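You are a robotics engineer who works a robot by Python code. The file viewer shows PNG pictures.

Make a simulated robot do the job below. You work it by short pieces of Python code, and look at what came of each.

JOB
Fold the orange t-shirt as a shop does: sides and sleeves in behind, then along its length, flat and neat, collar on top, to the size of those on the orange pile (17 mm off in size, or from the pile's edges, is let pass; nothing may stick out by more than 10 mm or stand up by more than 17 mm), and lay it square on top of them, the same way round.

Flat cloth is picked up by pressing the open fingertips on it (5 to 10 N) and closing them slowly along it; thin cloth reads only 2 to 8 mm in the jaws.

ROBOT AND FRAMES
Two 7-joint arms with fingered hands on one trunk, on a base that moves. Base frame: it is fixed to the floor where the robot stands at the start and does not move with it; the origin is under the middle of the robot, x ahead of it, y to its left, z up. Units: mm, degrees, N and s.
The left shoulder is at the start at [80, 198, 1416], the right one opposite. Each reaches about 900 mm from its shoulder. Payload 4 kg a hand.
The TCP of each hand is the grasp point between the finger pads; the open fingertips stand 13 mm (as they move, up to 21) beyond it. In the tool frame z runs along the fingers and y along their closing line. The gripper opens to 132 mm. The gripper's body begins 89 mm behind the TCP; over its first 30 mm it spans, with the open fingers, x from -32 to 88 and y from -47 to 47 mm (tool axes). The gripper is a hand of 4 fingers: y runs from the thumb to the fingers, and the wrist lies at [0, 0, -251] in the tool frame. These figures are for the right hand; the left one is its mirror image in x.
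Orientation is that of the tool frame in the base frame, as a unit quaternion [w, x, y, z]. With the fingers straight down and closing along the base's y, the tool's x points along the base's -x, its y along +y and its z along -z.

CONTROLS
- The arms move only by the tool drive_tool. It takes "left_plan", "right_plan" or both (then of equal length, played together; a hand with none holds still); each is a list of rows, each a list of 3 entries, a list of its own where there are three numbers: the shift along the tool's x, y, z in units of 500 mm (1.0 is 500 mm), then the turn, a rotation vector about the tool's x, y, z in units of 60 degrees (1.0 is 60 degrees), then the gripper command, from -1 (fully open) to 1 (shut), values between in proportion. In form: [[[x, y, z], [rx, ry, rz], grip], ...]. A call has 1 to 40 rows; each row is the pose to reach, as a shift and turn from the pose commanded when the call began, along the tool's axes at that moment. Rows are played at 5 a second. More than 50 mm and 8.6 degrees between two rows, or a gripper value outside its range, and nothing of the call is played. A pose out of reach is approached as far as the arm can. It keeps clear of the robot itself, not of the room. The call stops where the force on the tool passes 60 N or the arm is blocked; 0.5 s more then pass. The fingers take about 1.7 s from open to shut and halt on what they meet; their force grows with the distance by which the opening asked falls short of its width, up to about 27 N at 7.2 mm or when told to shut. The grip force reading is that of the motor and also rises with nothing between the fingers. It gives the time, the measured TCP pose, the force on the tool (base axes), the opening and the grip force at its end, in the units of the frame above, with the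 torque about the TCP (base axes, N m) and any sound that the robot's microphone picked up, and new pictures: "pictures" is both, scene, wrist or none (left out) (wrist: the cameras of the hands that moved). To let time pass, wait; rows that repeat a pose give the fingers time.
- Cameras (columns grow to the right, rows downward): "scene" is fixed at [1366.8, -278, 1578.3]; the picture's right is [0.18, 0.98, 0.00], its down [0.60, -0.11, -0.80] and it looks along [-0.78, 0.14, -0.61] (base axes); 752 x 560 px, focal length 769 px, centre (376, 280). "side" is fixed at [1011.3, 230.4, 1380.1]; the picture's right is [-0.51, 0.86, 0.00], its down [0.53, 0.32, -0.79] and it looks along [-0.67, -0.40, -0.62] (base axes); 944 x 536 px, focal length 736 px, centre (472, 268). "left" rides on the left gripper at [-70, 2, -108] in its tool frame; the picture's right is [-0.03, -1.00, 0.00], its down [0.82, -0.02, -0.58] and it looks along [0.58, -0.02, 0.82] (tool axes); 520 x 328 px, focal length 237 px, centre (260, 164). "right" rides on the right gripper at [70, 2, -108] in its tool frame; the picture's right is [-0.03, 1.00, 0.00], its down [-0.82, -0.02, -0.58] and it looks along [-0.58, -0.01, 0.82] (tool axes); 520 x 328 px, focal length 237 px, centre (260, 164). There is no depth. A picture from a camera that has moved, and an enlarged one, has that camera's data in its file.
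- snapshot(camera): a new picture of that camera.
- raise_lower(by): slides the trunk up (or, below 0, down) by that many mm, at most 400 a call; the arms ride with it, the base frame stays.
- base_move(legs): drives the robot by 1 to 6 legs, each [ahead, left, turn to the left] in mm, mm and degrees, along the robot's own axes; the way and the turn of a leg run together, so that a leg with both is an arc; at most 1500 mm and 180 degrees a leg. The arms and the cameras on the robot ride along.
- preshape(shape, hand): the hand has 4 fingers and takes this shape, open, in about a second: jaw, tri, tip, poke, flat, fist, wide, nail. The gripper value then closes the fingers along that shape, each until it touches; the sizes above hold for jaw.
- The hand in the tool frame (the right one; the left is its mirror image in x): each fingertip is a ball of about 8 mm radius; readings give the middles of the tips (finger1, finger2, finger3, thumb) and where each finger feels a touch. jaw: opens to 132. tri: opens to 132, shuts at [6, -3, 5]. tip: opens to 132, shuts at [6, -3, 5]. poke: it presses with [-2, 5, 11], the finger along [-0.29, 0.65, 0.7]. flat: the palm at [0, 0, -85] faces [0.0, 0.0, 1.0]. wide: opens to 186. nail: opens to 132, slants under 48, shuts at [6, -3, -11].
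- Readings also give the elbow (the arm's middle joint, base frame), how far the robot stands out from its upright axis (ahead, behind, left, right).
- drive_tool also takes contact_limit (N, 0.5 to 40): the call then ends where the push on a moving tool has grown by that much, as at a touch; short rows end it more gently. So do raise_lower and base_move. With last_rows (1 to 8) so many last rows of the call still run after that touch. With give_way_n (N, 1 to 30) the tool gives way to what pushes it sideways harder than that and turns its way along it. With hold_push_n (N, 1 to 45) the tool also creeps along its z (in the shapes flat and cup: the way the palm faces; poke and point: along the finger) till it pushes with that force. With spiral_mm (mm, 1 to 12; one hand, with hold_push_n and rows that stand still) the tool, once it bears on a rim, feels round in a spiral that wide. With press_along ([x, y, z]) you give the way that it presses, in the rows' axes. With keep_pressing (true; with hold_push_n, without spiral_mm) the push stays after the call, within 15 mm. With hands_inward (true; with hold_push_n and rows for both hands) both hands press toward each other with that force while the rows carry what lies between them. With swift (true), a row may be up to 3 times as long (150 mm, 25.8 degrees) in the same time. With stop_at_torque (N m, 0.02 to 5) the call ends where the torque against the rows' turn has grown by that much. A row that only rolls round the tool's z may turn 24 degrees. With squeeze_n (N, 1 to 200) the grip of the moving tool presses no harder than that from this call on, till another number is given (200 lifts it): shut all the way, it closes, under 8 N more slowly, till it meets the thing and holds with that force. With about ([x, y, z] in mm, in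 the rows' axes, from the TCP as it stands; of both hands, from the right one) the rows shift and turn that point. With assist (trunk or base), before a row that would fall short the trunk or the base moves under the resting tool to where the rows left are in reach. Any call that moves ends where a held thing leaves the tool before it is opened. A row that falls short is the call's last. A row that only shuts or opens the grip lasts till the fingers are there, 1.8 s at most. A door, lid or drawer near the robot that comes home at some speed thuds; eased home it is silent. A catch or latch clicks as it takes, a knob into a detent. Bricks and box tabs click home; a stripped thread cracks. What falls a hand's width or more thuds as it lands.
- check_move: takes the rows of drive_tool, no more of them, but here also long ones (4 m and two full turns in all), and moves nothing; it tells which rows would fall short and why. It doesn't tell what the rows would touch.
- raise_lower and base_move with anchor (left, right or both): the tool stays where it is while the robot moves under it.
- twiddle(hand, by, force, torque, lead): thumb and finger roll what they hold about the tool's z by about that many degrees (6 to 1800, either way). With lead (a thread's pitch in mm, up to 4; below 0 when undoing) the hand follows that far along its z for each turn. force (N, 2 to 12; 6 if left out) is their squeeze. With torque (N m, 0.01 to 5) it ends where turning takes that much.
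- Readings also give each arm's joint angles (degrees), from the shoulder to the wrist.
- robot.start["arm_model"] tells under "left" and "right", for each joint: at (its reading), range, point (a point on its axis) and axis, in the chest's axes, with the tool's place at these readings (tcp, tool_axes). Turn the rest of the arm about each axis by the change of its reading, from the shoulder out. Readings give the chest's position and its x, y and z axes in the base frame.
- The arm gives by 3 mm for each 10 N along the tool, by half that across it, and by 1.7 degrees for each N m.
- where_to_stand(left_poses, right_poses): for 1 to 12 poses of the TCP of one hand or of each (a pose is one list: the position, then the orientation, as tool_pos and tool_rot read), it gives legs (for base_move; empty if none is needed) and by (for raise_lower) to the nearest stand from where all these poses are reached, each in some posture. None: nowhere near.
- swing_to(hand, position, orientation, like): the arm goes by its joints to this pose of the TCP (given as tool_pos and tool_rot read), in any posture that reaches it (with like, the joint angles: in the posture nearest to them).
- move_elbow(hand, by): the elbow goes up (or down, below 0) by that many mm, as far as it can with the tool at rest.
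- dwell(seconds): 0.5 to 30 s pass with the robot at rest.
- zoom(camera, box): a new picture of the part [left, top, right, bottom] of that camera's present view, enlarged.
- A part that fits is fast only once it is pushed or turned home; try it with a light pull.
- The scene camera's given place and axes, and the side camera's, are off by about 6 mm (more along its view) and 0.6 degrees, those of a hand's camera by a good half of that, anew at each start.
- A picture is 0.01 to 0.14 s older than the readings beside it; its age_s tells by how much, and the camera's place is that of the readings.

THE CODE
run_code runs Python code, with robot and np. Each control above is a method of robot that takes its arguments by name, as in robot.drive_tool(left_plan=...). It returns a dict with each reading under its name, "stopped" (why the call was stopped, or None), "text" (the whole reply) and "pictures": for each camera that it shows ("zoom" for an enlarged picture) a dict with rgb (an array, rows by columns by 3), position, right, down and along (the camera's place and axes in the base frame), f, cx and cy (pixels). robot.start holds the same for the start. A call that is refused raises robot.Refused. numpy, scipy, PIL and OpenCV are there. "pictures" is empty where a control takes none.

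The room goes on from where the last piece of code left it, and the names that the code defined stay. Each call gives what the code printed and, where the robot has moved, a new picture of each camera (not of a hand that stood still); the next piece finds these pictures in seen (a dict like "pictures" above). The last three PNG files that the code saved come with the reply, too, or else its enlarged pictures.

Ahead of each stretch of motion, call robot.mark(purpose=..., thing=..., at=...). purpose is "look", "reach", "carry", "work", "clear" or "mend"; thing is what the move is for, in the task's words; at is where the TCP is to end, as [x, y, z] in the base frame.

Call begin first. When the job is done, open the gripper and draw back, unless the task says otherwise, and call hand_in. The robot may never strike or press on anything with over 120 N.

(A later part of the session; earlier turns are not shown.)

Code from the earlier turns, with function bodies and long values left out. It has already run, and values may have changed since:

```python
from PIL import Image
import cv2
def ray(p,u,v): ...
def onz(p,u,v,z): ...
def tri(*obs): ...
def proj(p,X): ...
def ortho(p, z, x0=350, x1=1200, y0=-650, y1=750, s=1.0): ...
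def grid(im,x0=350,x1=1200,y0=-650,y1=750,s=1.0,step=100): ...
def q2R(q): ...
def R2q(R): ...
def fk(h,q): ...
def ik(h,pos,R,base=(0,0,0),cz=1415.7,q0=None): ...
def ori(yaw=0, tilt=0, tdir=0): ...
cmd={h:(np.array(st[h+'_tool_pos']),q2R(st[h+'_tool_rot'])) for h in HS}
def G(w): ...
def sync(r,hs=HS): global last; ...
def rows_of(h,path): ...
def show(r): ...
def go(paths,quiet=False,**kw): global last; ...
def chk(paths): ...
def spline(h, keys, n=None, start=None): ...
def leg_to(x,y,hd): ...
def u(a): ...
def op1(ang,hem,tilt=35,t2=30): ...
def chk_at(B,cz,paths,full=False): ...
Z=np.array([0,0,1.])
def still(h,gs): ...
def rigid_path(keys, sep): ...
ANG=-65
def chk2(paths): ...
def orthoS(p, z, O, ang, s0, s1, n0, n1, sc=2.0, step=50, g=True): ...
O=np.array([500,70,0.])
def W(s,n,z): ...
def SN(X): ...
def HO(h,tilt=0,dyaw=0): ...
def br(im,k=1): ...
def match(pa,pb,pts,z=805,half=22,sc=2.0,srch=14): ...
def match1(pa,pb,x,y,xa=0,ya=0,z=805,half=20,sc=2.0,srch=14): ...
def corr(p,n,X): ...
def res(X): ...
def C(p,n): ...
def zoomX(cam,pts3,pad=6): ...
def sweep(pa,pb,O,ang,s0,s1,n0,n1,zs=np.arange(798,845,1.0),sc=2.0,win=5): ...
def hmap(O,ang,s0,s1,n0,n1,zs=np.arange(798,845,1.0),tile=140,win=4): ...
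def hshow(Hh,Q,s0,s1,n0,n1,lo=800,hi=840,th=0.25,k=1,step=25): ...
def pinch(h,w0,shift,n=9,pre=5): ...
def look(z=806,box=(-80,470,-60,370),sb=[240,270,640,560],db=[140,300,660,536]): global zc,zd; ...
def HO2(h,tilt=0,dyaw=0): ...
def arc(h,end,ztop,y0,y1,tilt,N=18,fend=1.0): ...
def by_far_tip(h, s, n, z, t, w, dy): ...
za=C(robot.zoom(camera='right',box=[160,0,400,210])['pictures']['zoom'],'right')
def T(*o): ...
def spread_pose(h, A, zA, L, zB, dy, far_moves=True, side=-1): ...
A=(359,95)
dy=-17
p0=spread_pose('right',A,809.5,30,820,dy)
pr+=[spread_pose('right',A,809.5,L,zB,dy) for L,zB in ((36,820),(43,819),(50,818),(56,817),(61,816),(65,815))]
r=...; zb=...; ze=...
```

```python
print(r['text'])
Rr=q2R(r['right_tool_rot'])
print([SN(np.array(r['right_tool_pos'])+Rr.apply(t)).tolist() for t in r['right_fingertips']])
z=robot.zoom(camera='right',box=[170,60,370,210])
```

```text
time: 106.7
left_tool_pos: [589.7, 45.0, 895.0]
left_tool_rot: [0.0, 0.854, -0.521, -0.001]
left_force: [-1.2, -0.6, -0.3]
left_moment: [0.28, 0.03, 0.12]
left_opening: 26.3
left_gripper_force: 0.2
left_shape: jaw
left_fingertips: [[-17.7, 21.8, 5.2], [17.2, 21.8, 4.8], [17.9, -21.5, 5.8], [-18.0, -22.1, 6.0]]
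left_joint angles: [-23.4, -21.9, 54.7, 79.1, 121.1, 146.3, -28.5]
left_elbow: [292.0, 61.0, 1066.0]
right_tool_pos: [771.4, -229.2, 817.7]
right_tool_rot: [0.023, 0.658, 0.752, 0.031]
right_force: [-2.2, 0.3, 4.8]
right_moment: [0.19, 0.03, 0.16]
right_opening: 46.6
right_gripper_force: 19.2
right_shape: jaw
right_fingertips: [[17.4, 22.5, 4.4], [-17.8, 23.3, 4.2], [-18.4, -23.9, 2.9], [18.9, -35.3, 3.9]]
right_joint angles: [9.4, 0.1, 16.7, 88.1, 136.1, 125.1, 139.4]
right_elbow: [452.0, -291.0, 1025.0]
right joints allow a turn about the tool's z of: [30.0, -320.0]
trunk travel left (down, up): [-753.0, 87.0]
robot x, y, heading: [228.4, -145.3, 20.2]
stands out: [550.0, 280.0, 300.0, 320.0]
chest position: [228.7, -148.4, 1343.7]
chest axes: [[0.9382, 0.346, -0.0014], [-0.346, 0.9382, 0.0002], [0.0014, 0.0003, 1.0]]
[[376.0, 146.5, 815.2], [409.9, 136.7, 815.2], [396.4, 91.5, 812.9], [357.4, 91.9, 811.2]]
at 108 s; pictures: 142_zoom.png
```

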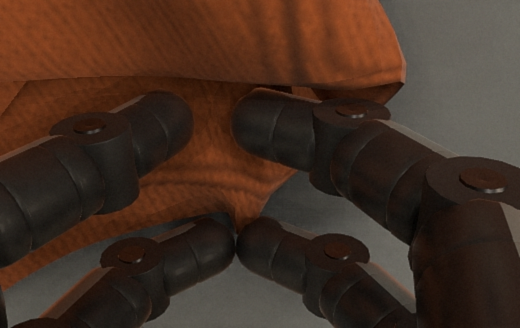

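```python
r2=robot.dwell(seconds=0.5)
print({k:v for k,v in r2.items() if k.startswith('right')})
print([round(p[2],3) for p in pr])
```

```text
{'right_tool_pos': [772.3, -229.3, 817.1], 'right_tool_rot': [0.026, 0.658, 0.752, 0.032], 'right_force': [-2.3, 1.2, 2.7], 'right_mean force': [-2.47, 0.88, 2.64], 'right_moment': [-0.01, -0.25, 0.23], 'right_opening': 15.5, 'right_gripper_force': 0.7, 'right_shape': 'jaw', 'right_fingertips': [[18.1, 9.9, 3.7], [-17.7, 8.9, 4.4], [-17.8, -10.1, 4.2], [18.7, -17.7, 3.9]], 'right_joint angles': [9.3, 0.1, 16.6, 88.2, 136.3, 124.5, 139.7], 'right_elbow': [452.0, -291.0, 1025.0]}
[np.float64(0.614), np.float64(0.652), np.float64(0.689), np.float64(0.727), np.float64(0.758), np.float64(0.788), np.float64(0.788), np.float64(0.788), np.float64(0.788), 0.697, 0.591, 0.485, 0.394, 0.318, 0.258]
at 108 s; pictures: scene, side
```

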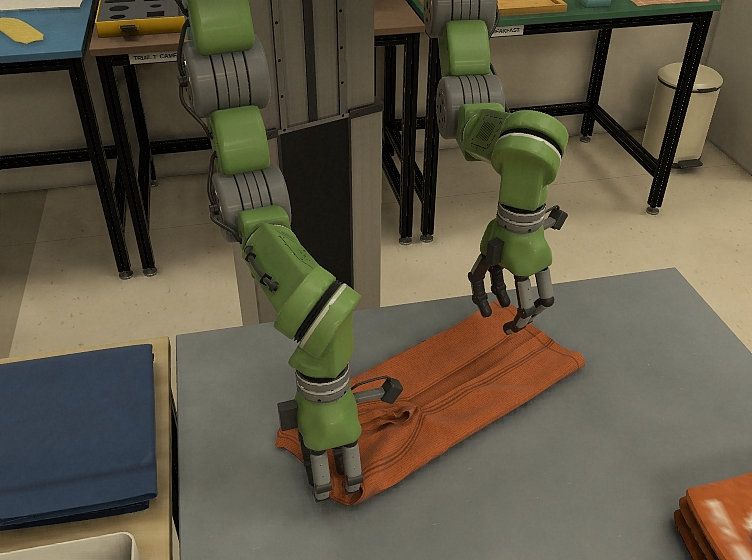

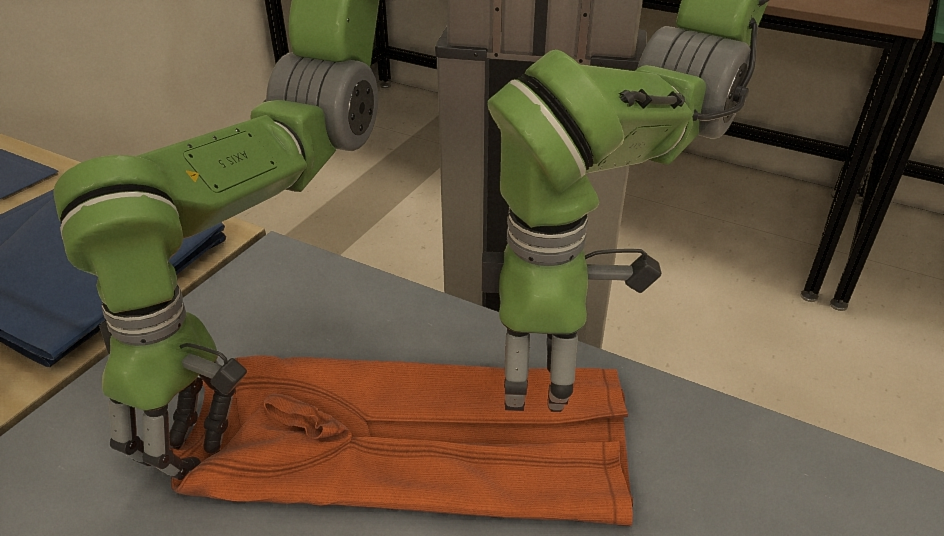

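```python
p,Rq=cmd['right']
pr=[(p+Z*5,Rq,G(30)),(p+Z*7,Rq,G(30)),(p+Z*14+u(ANG)*3,Rq,G(30)),(p+Z*35+u(ANG)*6-u(ANG+90)*6,Rq,G(30)),(p+Z*60-u(ANG+90)*25,HO2('right',0,-15),G(30)),(p+Z*70-u(ANG+90)*55-u(ANG)*15,HO2('right',0,-12),G(30))]
r=go({'right':pr},pictures='both');print(r['right_fingertips'])
def look2(sb=[260,380,450,530],db=[130,335,420,525],z=808,box=(180,440,-40,200,3,25)):
    global zb,ze
    zb=C(robot.zoom(camera='scene',box=sb)['pictures']['zoom'],'scene')
    ze=C(robot.zoom(camera='side',box=db)['pictures']['zoom'],'side')
    Image.fromarray(br(zb['rgb'])).save('b.png');Image.fromarray(br(ze['rgb'])).save('c.png');Image.fromarray(np.hstack([orthoS(zb,z,O,ANG,*box),orthoS(ze,z,O,ANG,*box)])).save('a.png')
look2()
```

```text
t 109.7 stopped None base [228.4, -145.3, 20.2] chest z 1343.6
  left [588.9, 44.9, 895.5] [0.0, 0.854, -0.521, -0.001] F [-1.3, -0.8, 0.7] open 26.3 gf 0.1 q [-23.4, -21.8, 54.7, 79.1, 121.1, 146.3, -28.5] el [292.0, 61.0, 1066.0]
  right [715.2, -238.4, 888.1] [0.0, 0.626, 0.78, -0.001] F [-0.5, -0.2, 2.3] open 30.8 gf 0.1 q [9.1, -13.3, 36.5, 92.5, 113.2, 155.8, 111.9] el [430.0, -295.0, 1040.0]
[[18.0, 22.3, 4.5], [-18.2, 22.6, 4.8], [-18.0, -23.4, 4.5], [19.5, -22.9, 5.3]]
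at 110 s; pictures: scene, right, side, b.png, c.png, a.png
```

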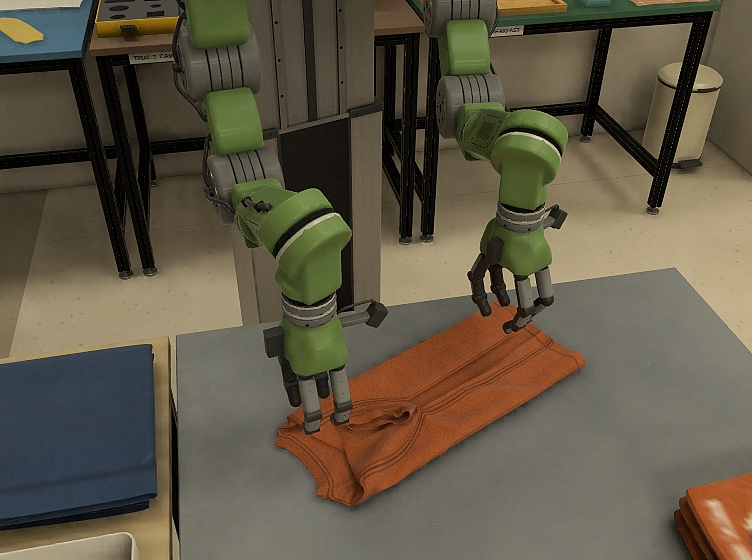

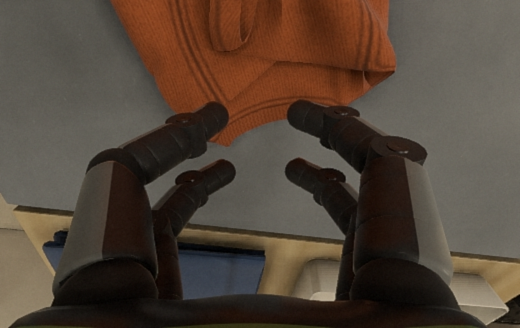

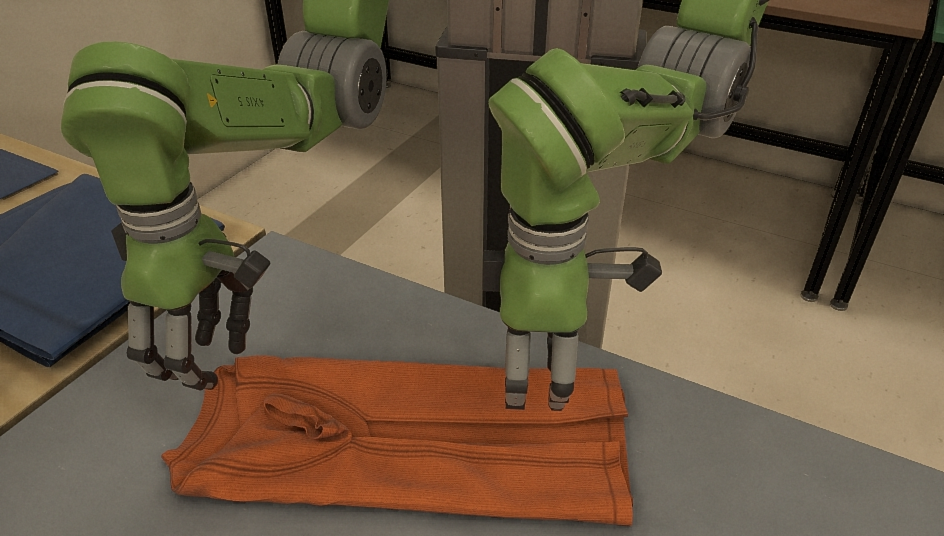

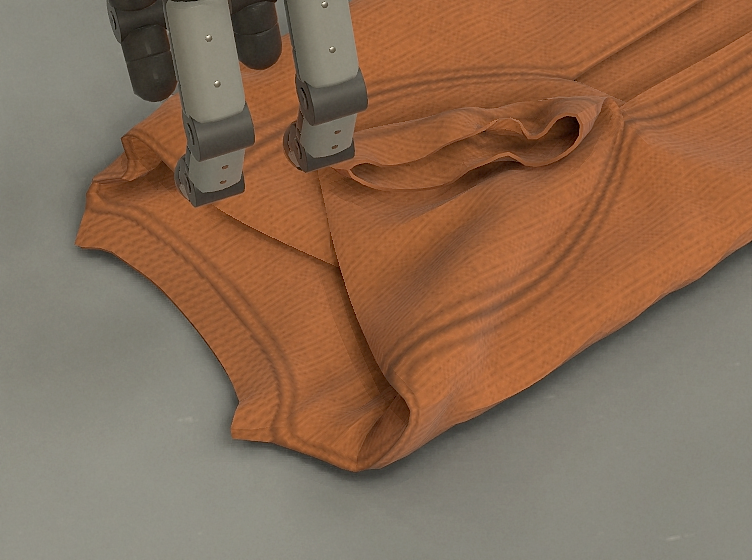

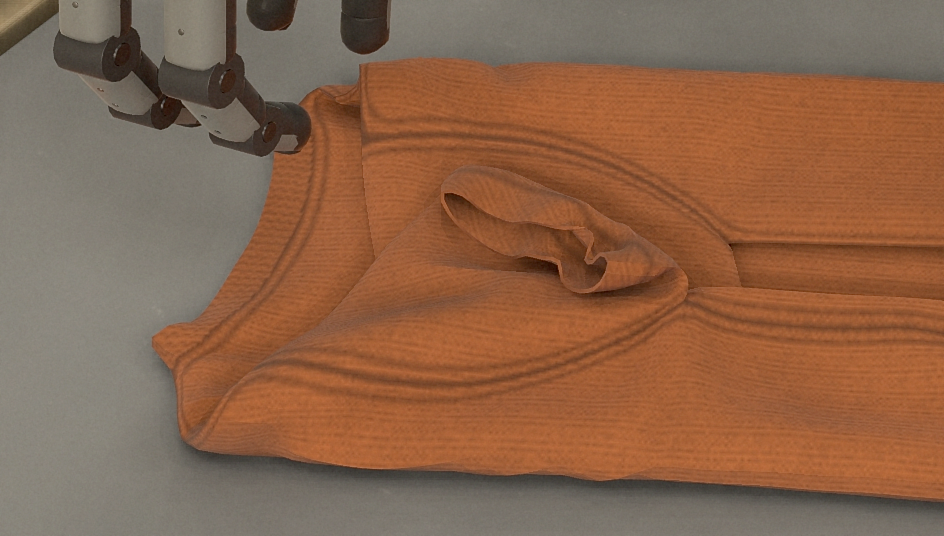

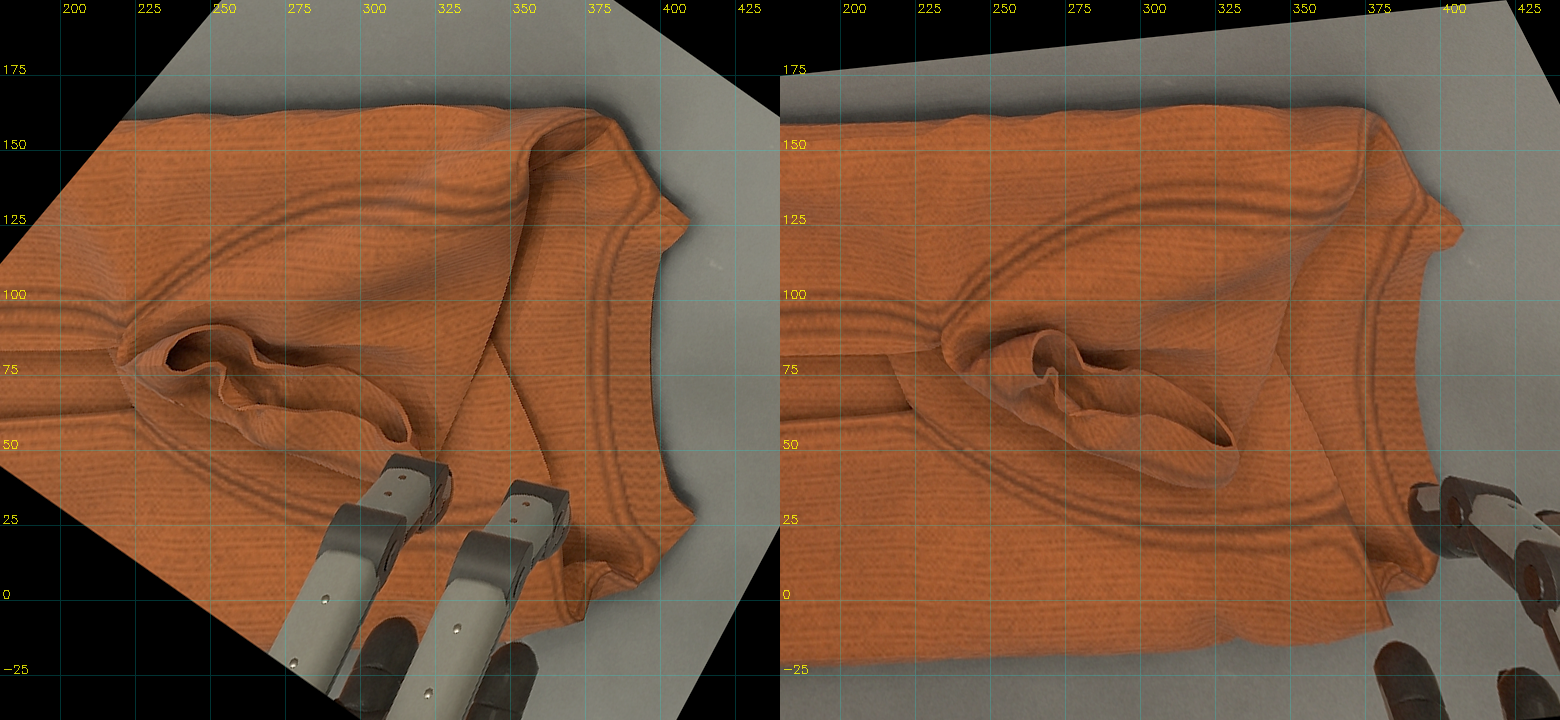

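```python
print('ua top',T((zb,572,115),(ze,603,258)))
print('lip1',T((zb,540,167),(ze,575,292)),T((zb,507,158),(ze,557,263)))
print('lip2',T((zb,440,187),(ze,500,252)),T((zb,352,170),(ze,443,197)))
print('upper',T((zb,497,121),(ze,583,228)),T((zb,533,138),(ze,590,262)),T((zb,430,153),(ze,510,222)))
print('crease ua',T((zb,615,100),(ze,686,275)),'armpit',T((zb,624,120),(ze,686,305)))
print('seam',T((zb,385,368),(ze,268,365)),T((zb,410,415),(ze,212,410)),T((zb,358,470),(ze,187,442)),T((zb,530,290),(ze,450,390)))
print('kink1',T((zb,122,138),(ze,360,64)),T((zb,130,178),(ze,338,100)),T((zb,92,181),(ze,318,87)))
za=C(robot.zoom(camera='right',box=[130,0,410,170])['pictures']['zoom'],'right')
Image.fromarray(br(za['rgb'],2)).save('a.png')
```

```text
ua top ([254.7, 101.6, 841.1], [0.3, 0.3])
lip1 ([267.0, 100.5, 821.2], [0.0, 0.0]) ([275.4, 91.9, 824.1], [0.5, 0.5])
lip2 ([298.6, 84.3, 817.4], [0.7, 0.7]) ([323.0, 66.9, 824.5], [0.3, 0.3])
upper ([269.7, 78.4, 827.0], [0.3, 0.3]) ([263.6, 91.7, 826.2], [0.2, 0.2]) ([296.4, 75.7, 824.5], [0.1, 0.1])
crease ua ([229.9, 94.7, 827.4], [0.2, 0.2]) armpit ([229.2, 100.1, 820.2], [0.8, 0.8])
seam ([358.7, 138.9, 819.2], [0.5, 0.5]) ([365.6, 162.9, 826.6], [1.0, 1.0]) ([381.7, 157.9, 802.9], [0.6, 0.6]) ([298.8, 138.0, 814.5], [0.2, 0.2])
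kink1 ([378.0, 2.1, 818.4], [0.4, 0.4]) ([382.8, 15.4, 812.5], [0.2, 0.2]) ([393.8, 7.8, 810.7], [0.1, 0.1])
at 110 s; pictures: a.png
```

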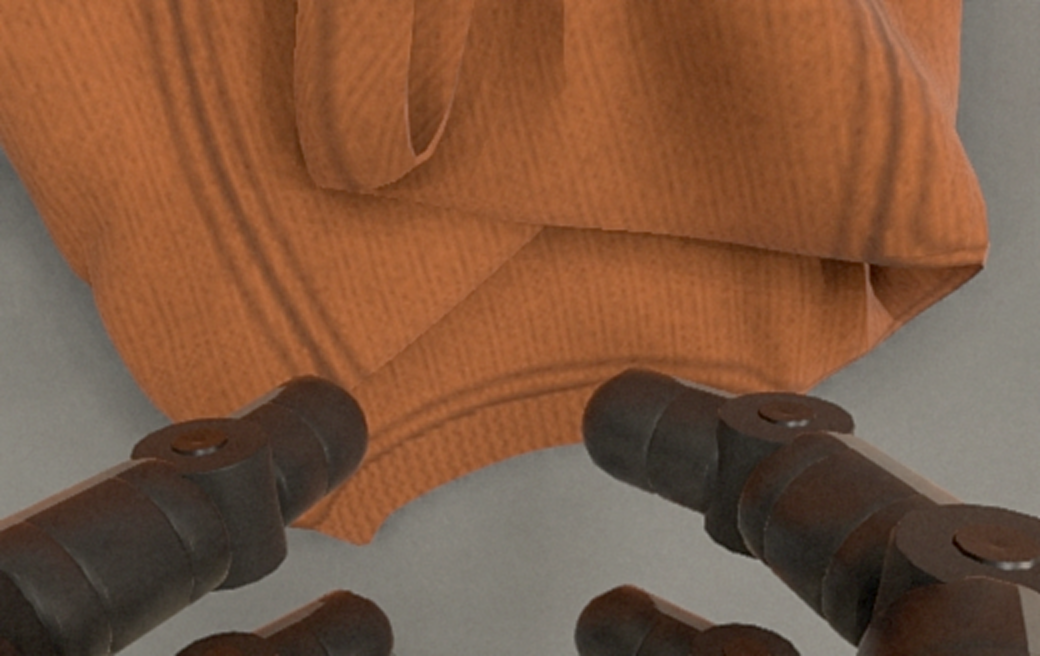

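```python
dy=-33;d=np.array([-0.58,-0.81]);t1=np.array([272,116.]);mid0=t1+18*np.array([np.cos(np.radians(dy)),np.sin(np.radians(dy))])
def sw(a,z): return by_far_tip('right',*(mid0+d*a),z,-8,60,dy)
p0=sw(0,824.5)
pr=spline('right',[(4,p0[0]+Z*45,p0[1],p0[2]),(6,p0[0]+Z*14,p0[1],p0[2]),(7,p0[0],p0[1],p0[2])])
pr+=[sw(a,z) for a,z in ((7,824),(14,826),(23,830),(33,833),(44,833),(54,830),(62,825),(65,820),(65,819),(65,830),(62,852),(55,878))]
if chk2({'right':pr}):
    robot.mark(purpose='mend',thing='orange t-shirt, curled cuff',at=pr[-4][0].round(0).tolist())
    r=go({'right':pr},pictures='both');look2(sb=[260,360,470,530],db=[130,335,460,525])
```

```text
ok
t 114.1 stopped None base [228.4, -145.3, 20.2] chest z 1346.6
  left [589.9, 45.2, 895.0] [0.0, 0.854, -0.521, -0.001] F [-0.8, -0.8, 0.3] open 26.3 gf 0.0 q [-23.4, -20.7, 52.3, 80.5, 120.8, 146.6, -28.8] el [293.0, 61.0, 1066.0]
  right [627.7, -129.6, 888.3] [-0.054, 0.755, 0.652, -0.048] F [-1.5, 0.2, 1.0] open 59.8 gf 0.1 q [-10.2, -22.6, 48.9, 85.6, 110.6, 165.0, 146.0] el [407.0, -285.0, 1057.0]
at 114 s; pictures: scene, right, side, b.png, c.png, a.png
```

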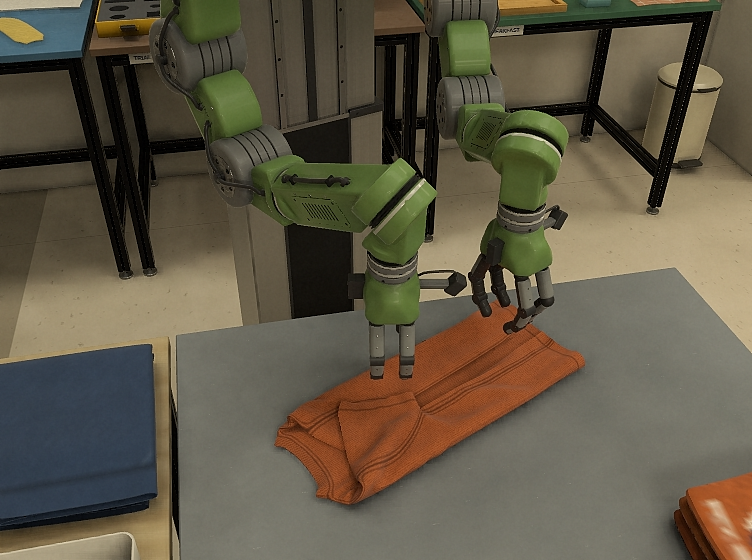

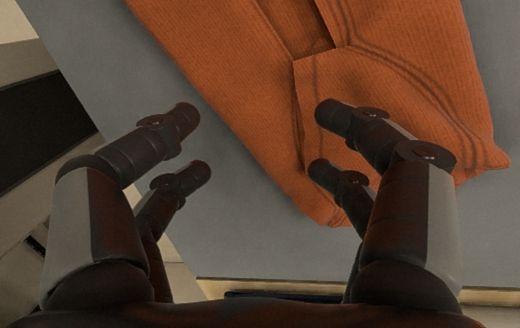

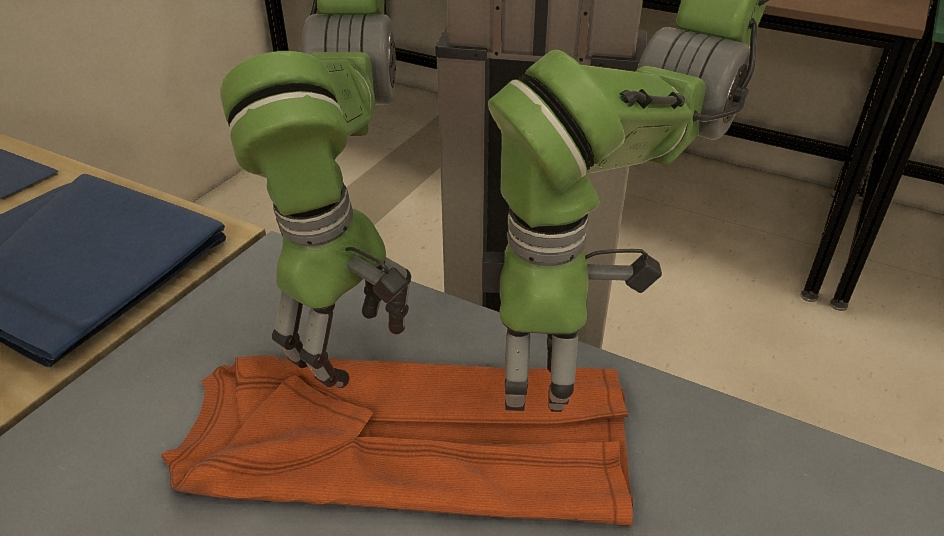

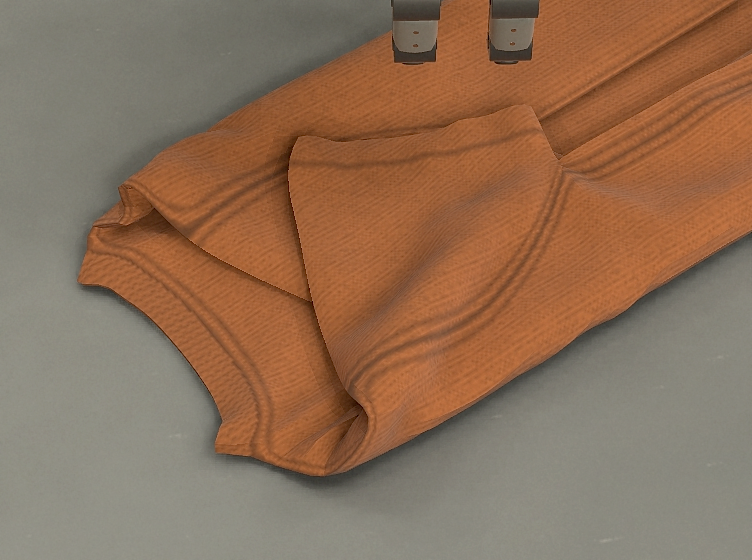

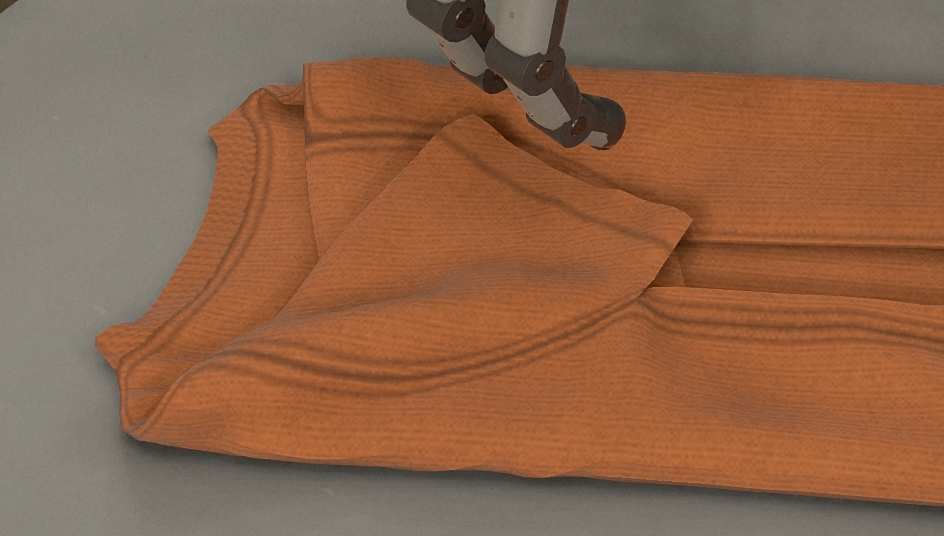

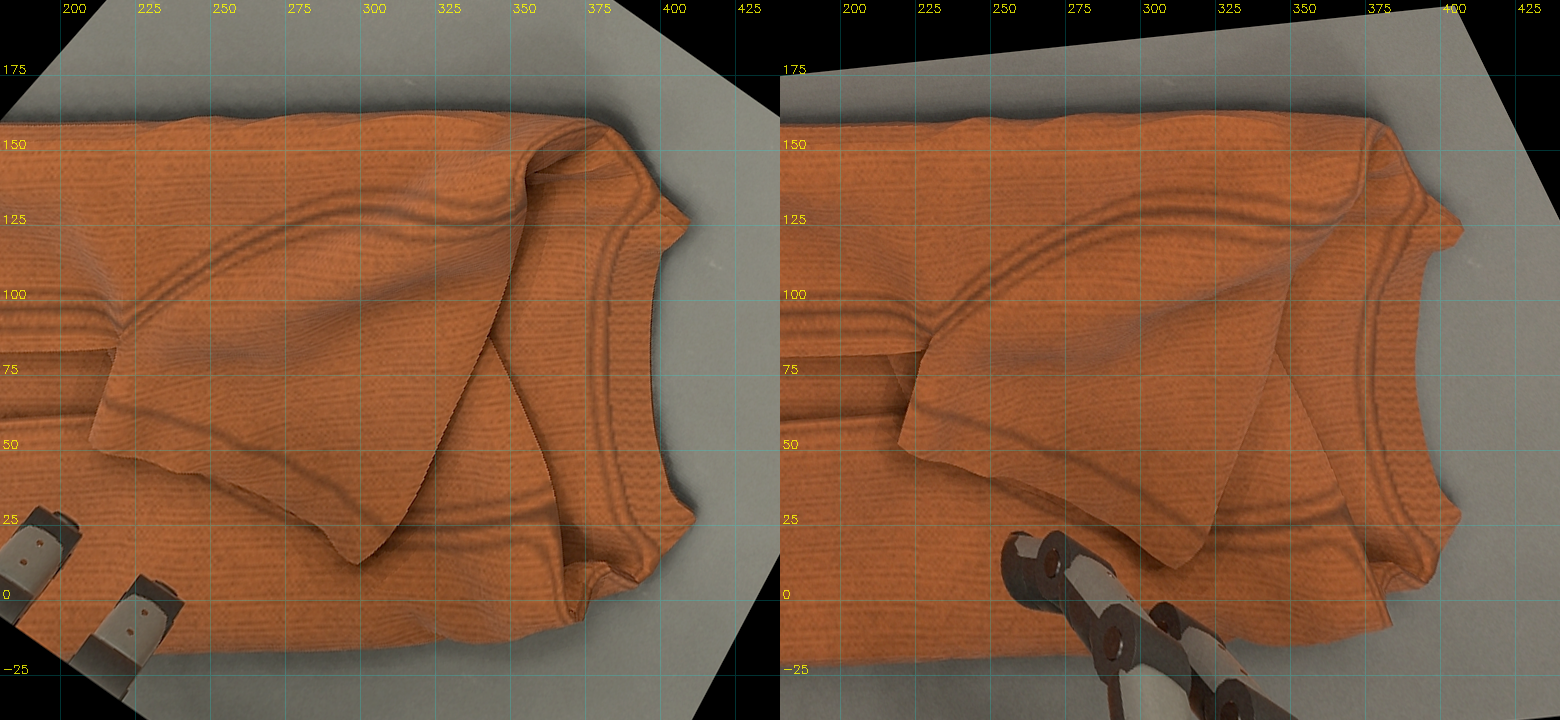

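```python
def shifted(p,v): q=dict(p);q['position']=np.array(p['position'])+v;return q
def pair(a,b,c,d,z0=800,z1=840):
    pts3=[W(s,m,z) for s in (a,b) for m in (c,d) for z in (z0,z1)]
    return zoomX('scene',pts3,0),zoomX('side',pts3,0)
for bx in ((260,350,30,150),(60,160,80,160),(-20,60,80,150)):
    pa,pb=pair(*bx)
    print(bx,[(o,round(float(sweep(pa,shifted(pb,u(ANG+90)*o),O,ANG,*bx,np.arange(802,830,1.0),2.0,3)[1].mean()),2)) for o in np.arange(-1,3.6,0.5)])
```

```text
(260, 350, 30, 150) [(np.float64(-1.0), 0.43), (np.float64(-0.5), 0.49), (np.float64(0.0), 0.65), (np.float64(0.5), 0.63), (np.float64(1.0), 0.48), (np.float64(1.5), 0.41), (np.float64(2.0), 0.38), (np.float64(2.5), 0.39), (np.float64(3.0), 0.4), (np.float64(3.5), 0.4)]
(60, 160, 80, 160) [(np.float64(-1.0), 0.35), (np.float64(-0.5), 0.43), (np.float64(0.0), 0.5), (np.float64(0.5), 0.61), (np.float64(1.0), 0.78), (np.float64(1.5), 0.71), (np.float64(2.0), 0.51), (np.float64(2.5), 0.38), (np.float64(3.0), 0.29), (np.float64(3.5), 0.27)]
(-20, 60, 80, 150) [(np.float64(-1.0), 0.38), (np.float64(-0.5), 0.43), (np.float64(0.0), 0.46), (np.float64(0.5), 0.47), (np.float64(1.0), 0.57), (np.float64(1.5), 0.77), (np.float64(2.0), 0.65), (np.float64(2.5), 0.47), (np.float64(3.0), 0.39), (np.float64(3.5), 0.34)]
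at 114 s; pictures: 158_zoom.png, 159_zoom.png, 160_zoom.png
```

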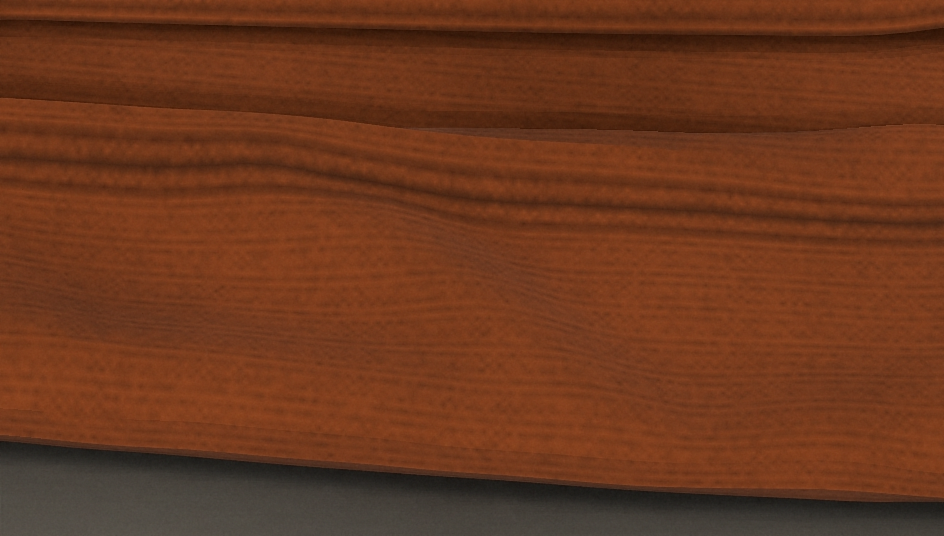

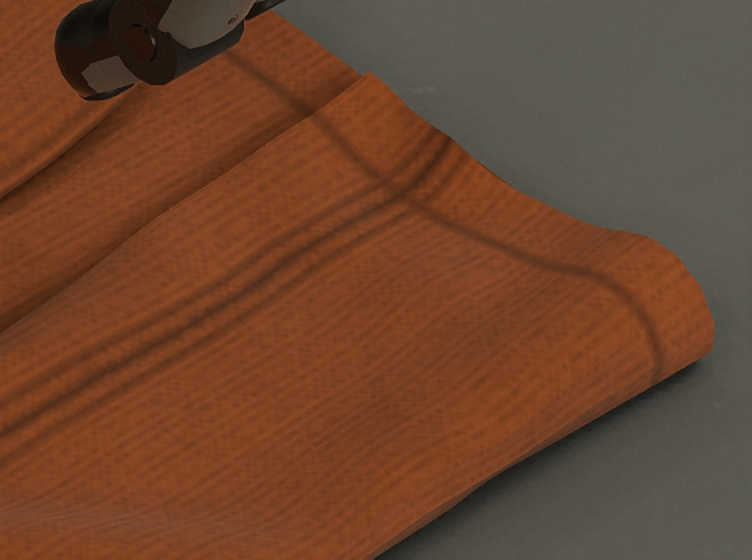

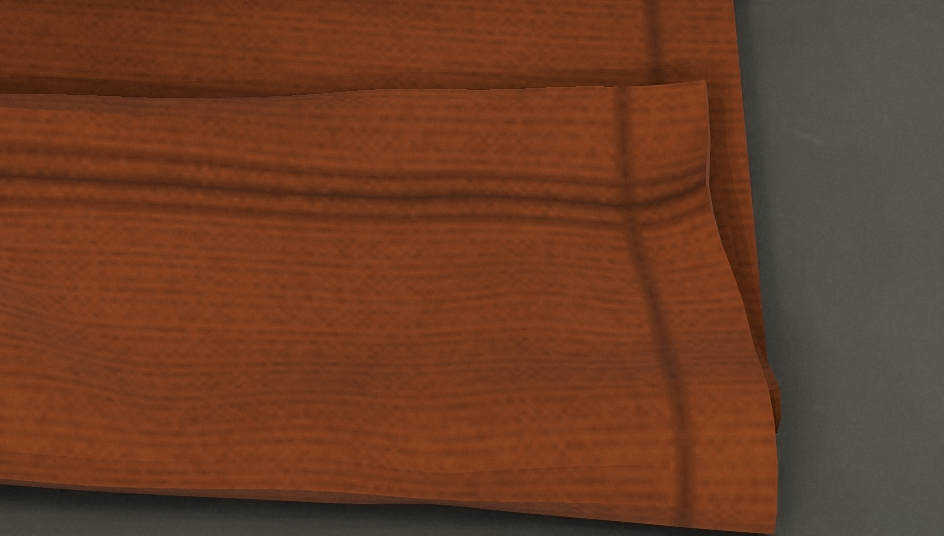

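```python
def hmap(O,ang,s0,s1,n0,n1,zs=np.arange(800,845,1.0),tile=125,win=3):
    sc=2.0;Hh=np.zeros((int((n1-n0)*sc),int((s1-s0)*sc)));Q=Hh.copy()
    ns=int(np.ceil((s1-s0)/tile));nn=int(np.ceil((n1-n0)/tile))
    se=np.linspace(s0,s1,ns+1).round().astype(int);ne=np.linspace(n0,n1,nn+1).round().astype(int)
    tiles=[]
    for i in range(ns):
        for j in range(nn):
            bx=(se[i]-10,se[i+1]+10,ne[j]-10,ne[j+1]+10)
            tiles.append((i,j,bx,pair(*bx,zs[0],zs[-1])))
    for i,j,bx,(pa,pb) in tiles:
        if pa is None or pb is None: continue
        o0=1.45-0.0042*(bx[0]+bx[1])/2
        c=[sweep(pa,shifted(pb,u(ANG+90)*(o0+o)),O,ang,*bx,zs,sc,win) for o in (-0.4,0,0.4)]
        k=np.argmax([x[1] for x in c],0);h=np.choose(k,[x[0] for x in c]);q=np.choose(k,[x[1] for x in c])
        sl=(slice(int((n1-ne[j+1])*sc),int((n1-ne[j])*sc)),slice(int((se[i]-s0)*sc),int((se[i+1]-s0)*sc)))
        Hh[sl]=h[20:-20,20:-20];Q[sl]=q[20:-20,20:-20]
    return Hh,Q
def hshow(Hh,Q,s0,s1,n0,n1,lo=800,hi=840,th=0.5,k=1.5,step=15):
    im=cv2.applyColorMap(np.clip((Hh-lo)/(hi-lo)*255,0,255).astype(np.uint8),cv2.COLORMAP_TURBO)[...,::-1].copy();im[Q<th]=60
    im=cv2.resize(im,None,fx=k,fy=k,interpolation=cv2.INTER_NEAREST)
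    for s in range(int(np.ceil(s0/step)*step),int(s1),step):
        if s%(2*step)==0: cv2.putText(im,str(s),(int((s-s0)*2*k)-10,10),0,0.4,(255,255,255),1)
        for m in range(int(np.ceil(n0/step)*step),int(n1),step):
            r_,c=int((n1-m)*2),int((s-s0)*2)
            if 0<=r_<Hh.shape[0] and Q[r_,c]>th: cv2.putText(im,str(int(Hh[r_,c]-800)),(int(c*k)-6,int(r_*k)+4),0,0.42,(0,0,0),1)
    for m in range(int(np.ceil(n0/step)*step),int(n1),step): cv2.putText(im,str(m),(0,int((n1-m)*2*k)+4),0,0.4,(255,255,255),1)
    return im
bx=(-50,430,-45,185)
Hh,Q=hmap(O,ANG,*bx);Image.fromarray(hshow(Hh,Q,*bx)).save('a.png')
```

```text
at 114 s; pictures: a.png
```

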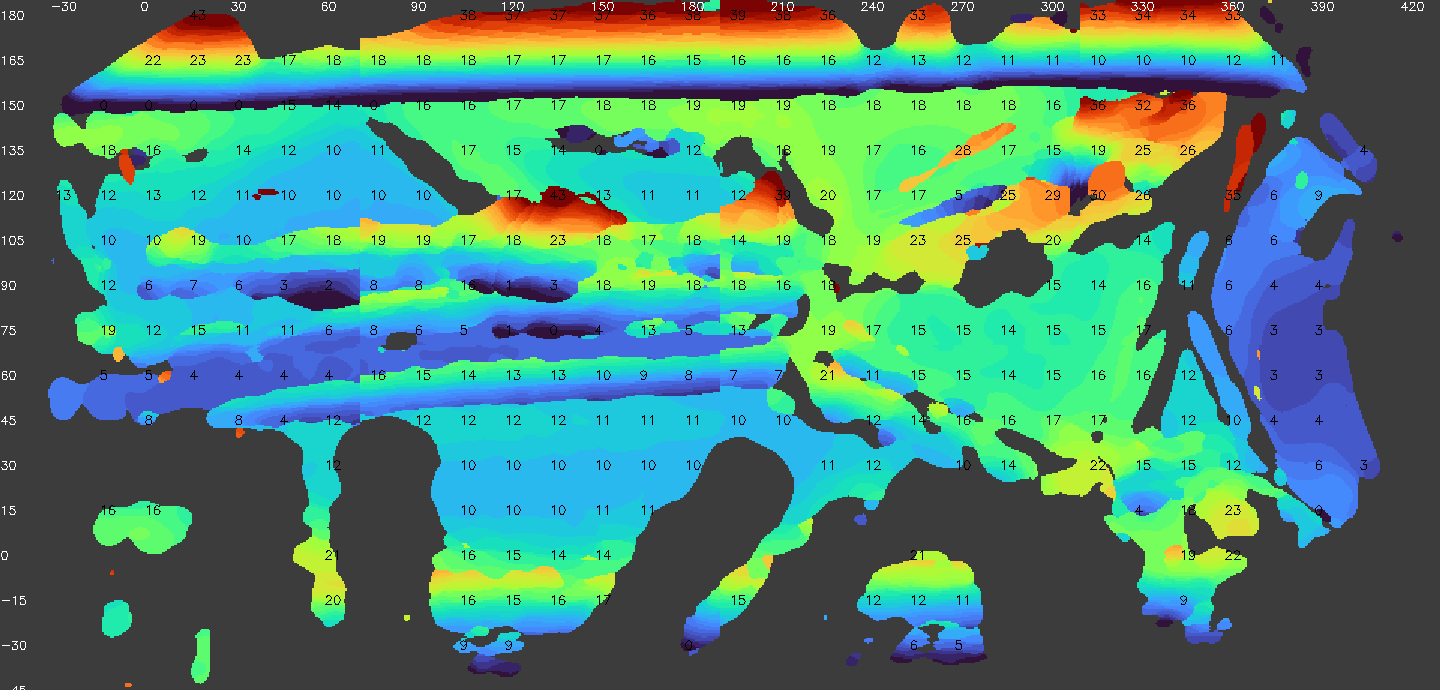

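```python
def pats(h,spots,zp=819,zu=850,first=4):
    R=HO2(h,0,1.7);s,n=spots[0]
    out=spline(h,[(first,W(s,n,zu+8),R,-1.0)])
    for i,(s,n) in enumerate(spots):
        if i>0:
            a=spots[i-1];out+=[(W(a[0]+(s-a[0])*f,a[1]+(n-a[1])*f,z),R,-1.0) for f,z in ((0.3,zu+4),(0.75,zu+4))]
        out+=[(W(s,n,z),R,-1.0) for z in (zu-8,zp+7,zp,zp,zp+20)]
    return out
pl=pats('left',[(5,66),(77,68),(149,70)],first=7);pr=pats('right',[(221,73),(293,76),(354,80)],first=7)
pl+=[(W(140,70,865),pl[-1][1],-1.0),(W(110,70,890),pl[-1][1],-1.0)];pr+=[(W(352,80,865),pr[-1][1],-1.0),(W(340,80,890),pr[-1][1],-1.0)]
if chk2({'left':pl,'right':pr}):
    robot.mark(purpose='work',thing='orange t-shirt, pat the side folds flat',at=pr[-4][0].round(0).tolist())
    r=go({'left':pl,'right':pr},pictures='both');P9=r['pictures']
    zc=C(robot.zoom(camera='scene',box=[260,280,600,530])['pictures']['zoom'],'scene');Image.fromarray(br(zc['rgb'])).save('b.png')
    Image.fromarray(orthoS(zc,808,O,ANG,-50,430,-45,185,3,25)).save('c.png')
    bx=(-50,430,-45,185);Hh,Q=hmap(O,ANG,*bx);Image.fromarray(hshow(Hh,Q,*bx)).save('a.png')
```

```text
ok
t 120.9 stopped None base [228.4, -145.3, 20.2] chest z 1346.1
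  left [610.2, -0.2, 890.2] [0.0, 0.854, -0.521, -0.001] F [-0.1, -1.2, 1.4] open 130.3 gf 0.1 q [-30.1, -11.3, 42.8, 81.3, 119.6, 148.2, -23.4] el [318.0, 50.0, 1057.0]
  right [716.2, -204.5, 889.9] [0.0, 0.526, 0.85, -0.002] F [-2.1, 0.5, 2.7] open 131.9 gf 0.0 q [3.7, -18.2, 48.7, 81.7, 120.4, 147.1, 110.5] el [431.0, -288.0, 1060.0]
at 121 s; pictures: scene, right, left, side, b.png, c.png, a.png
```

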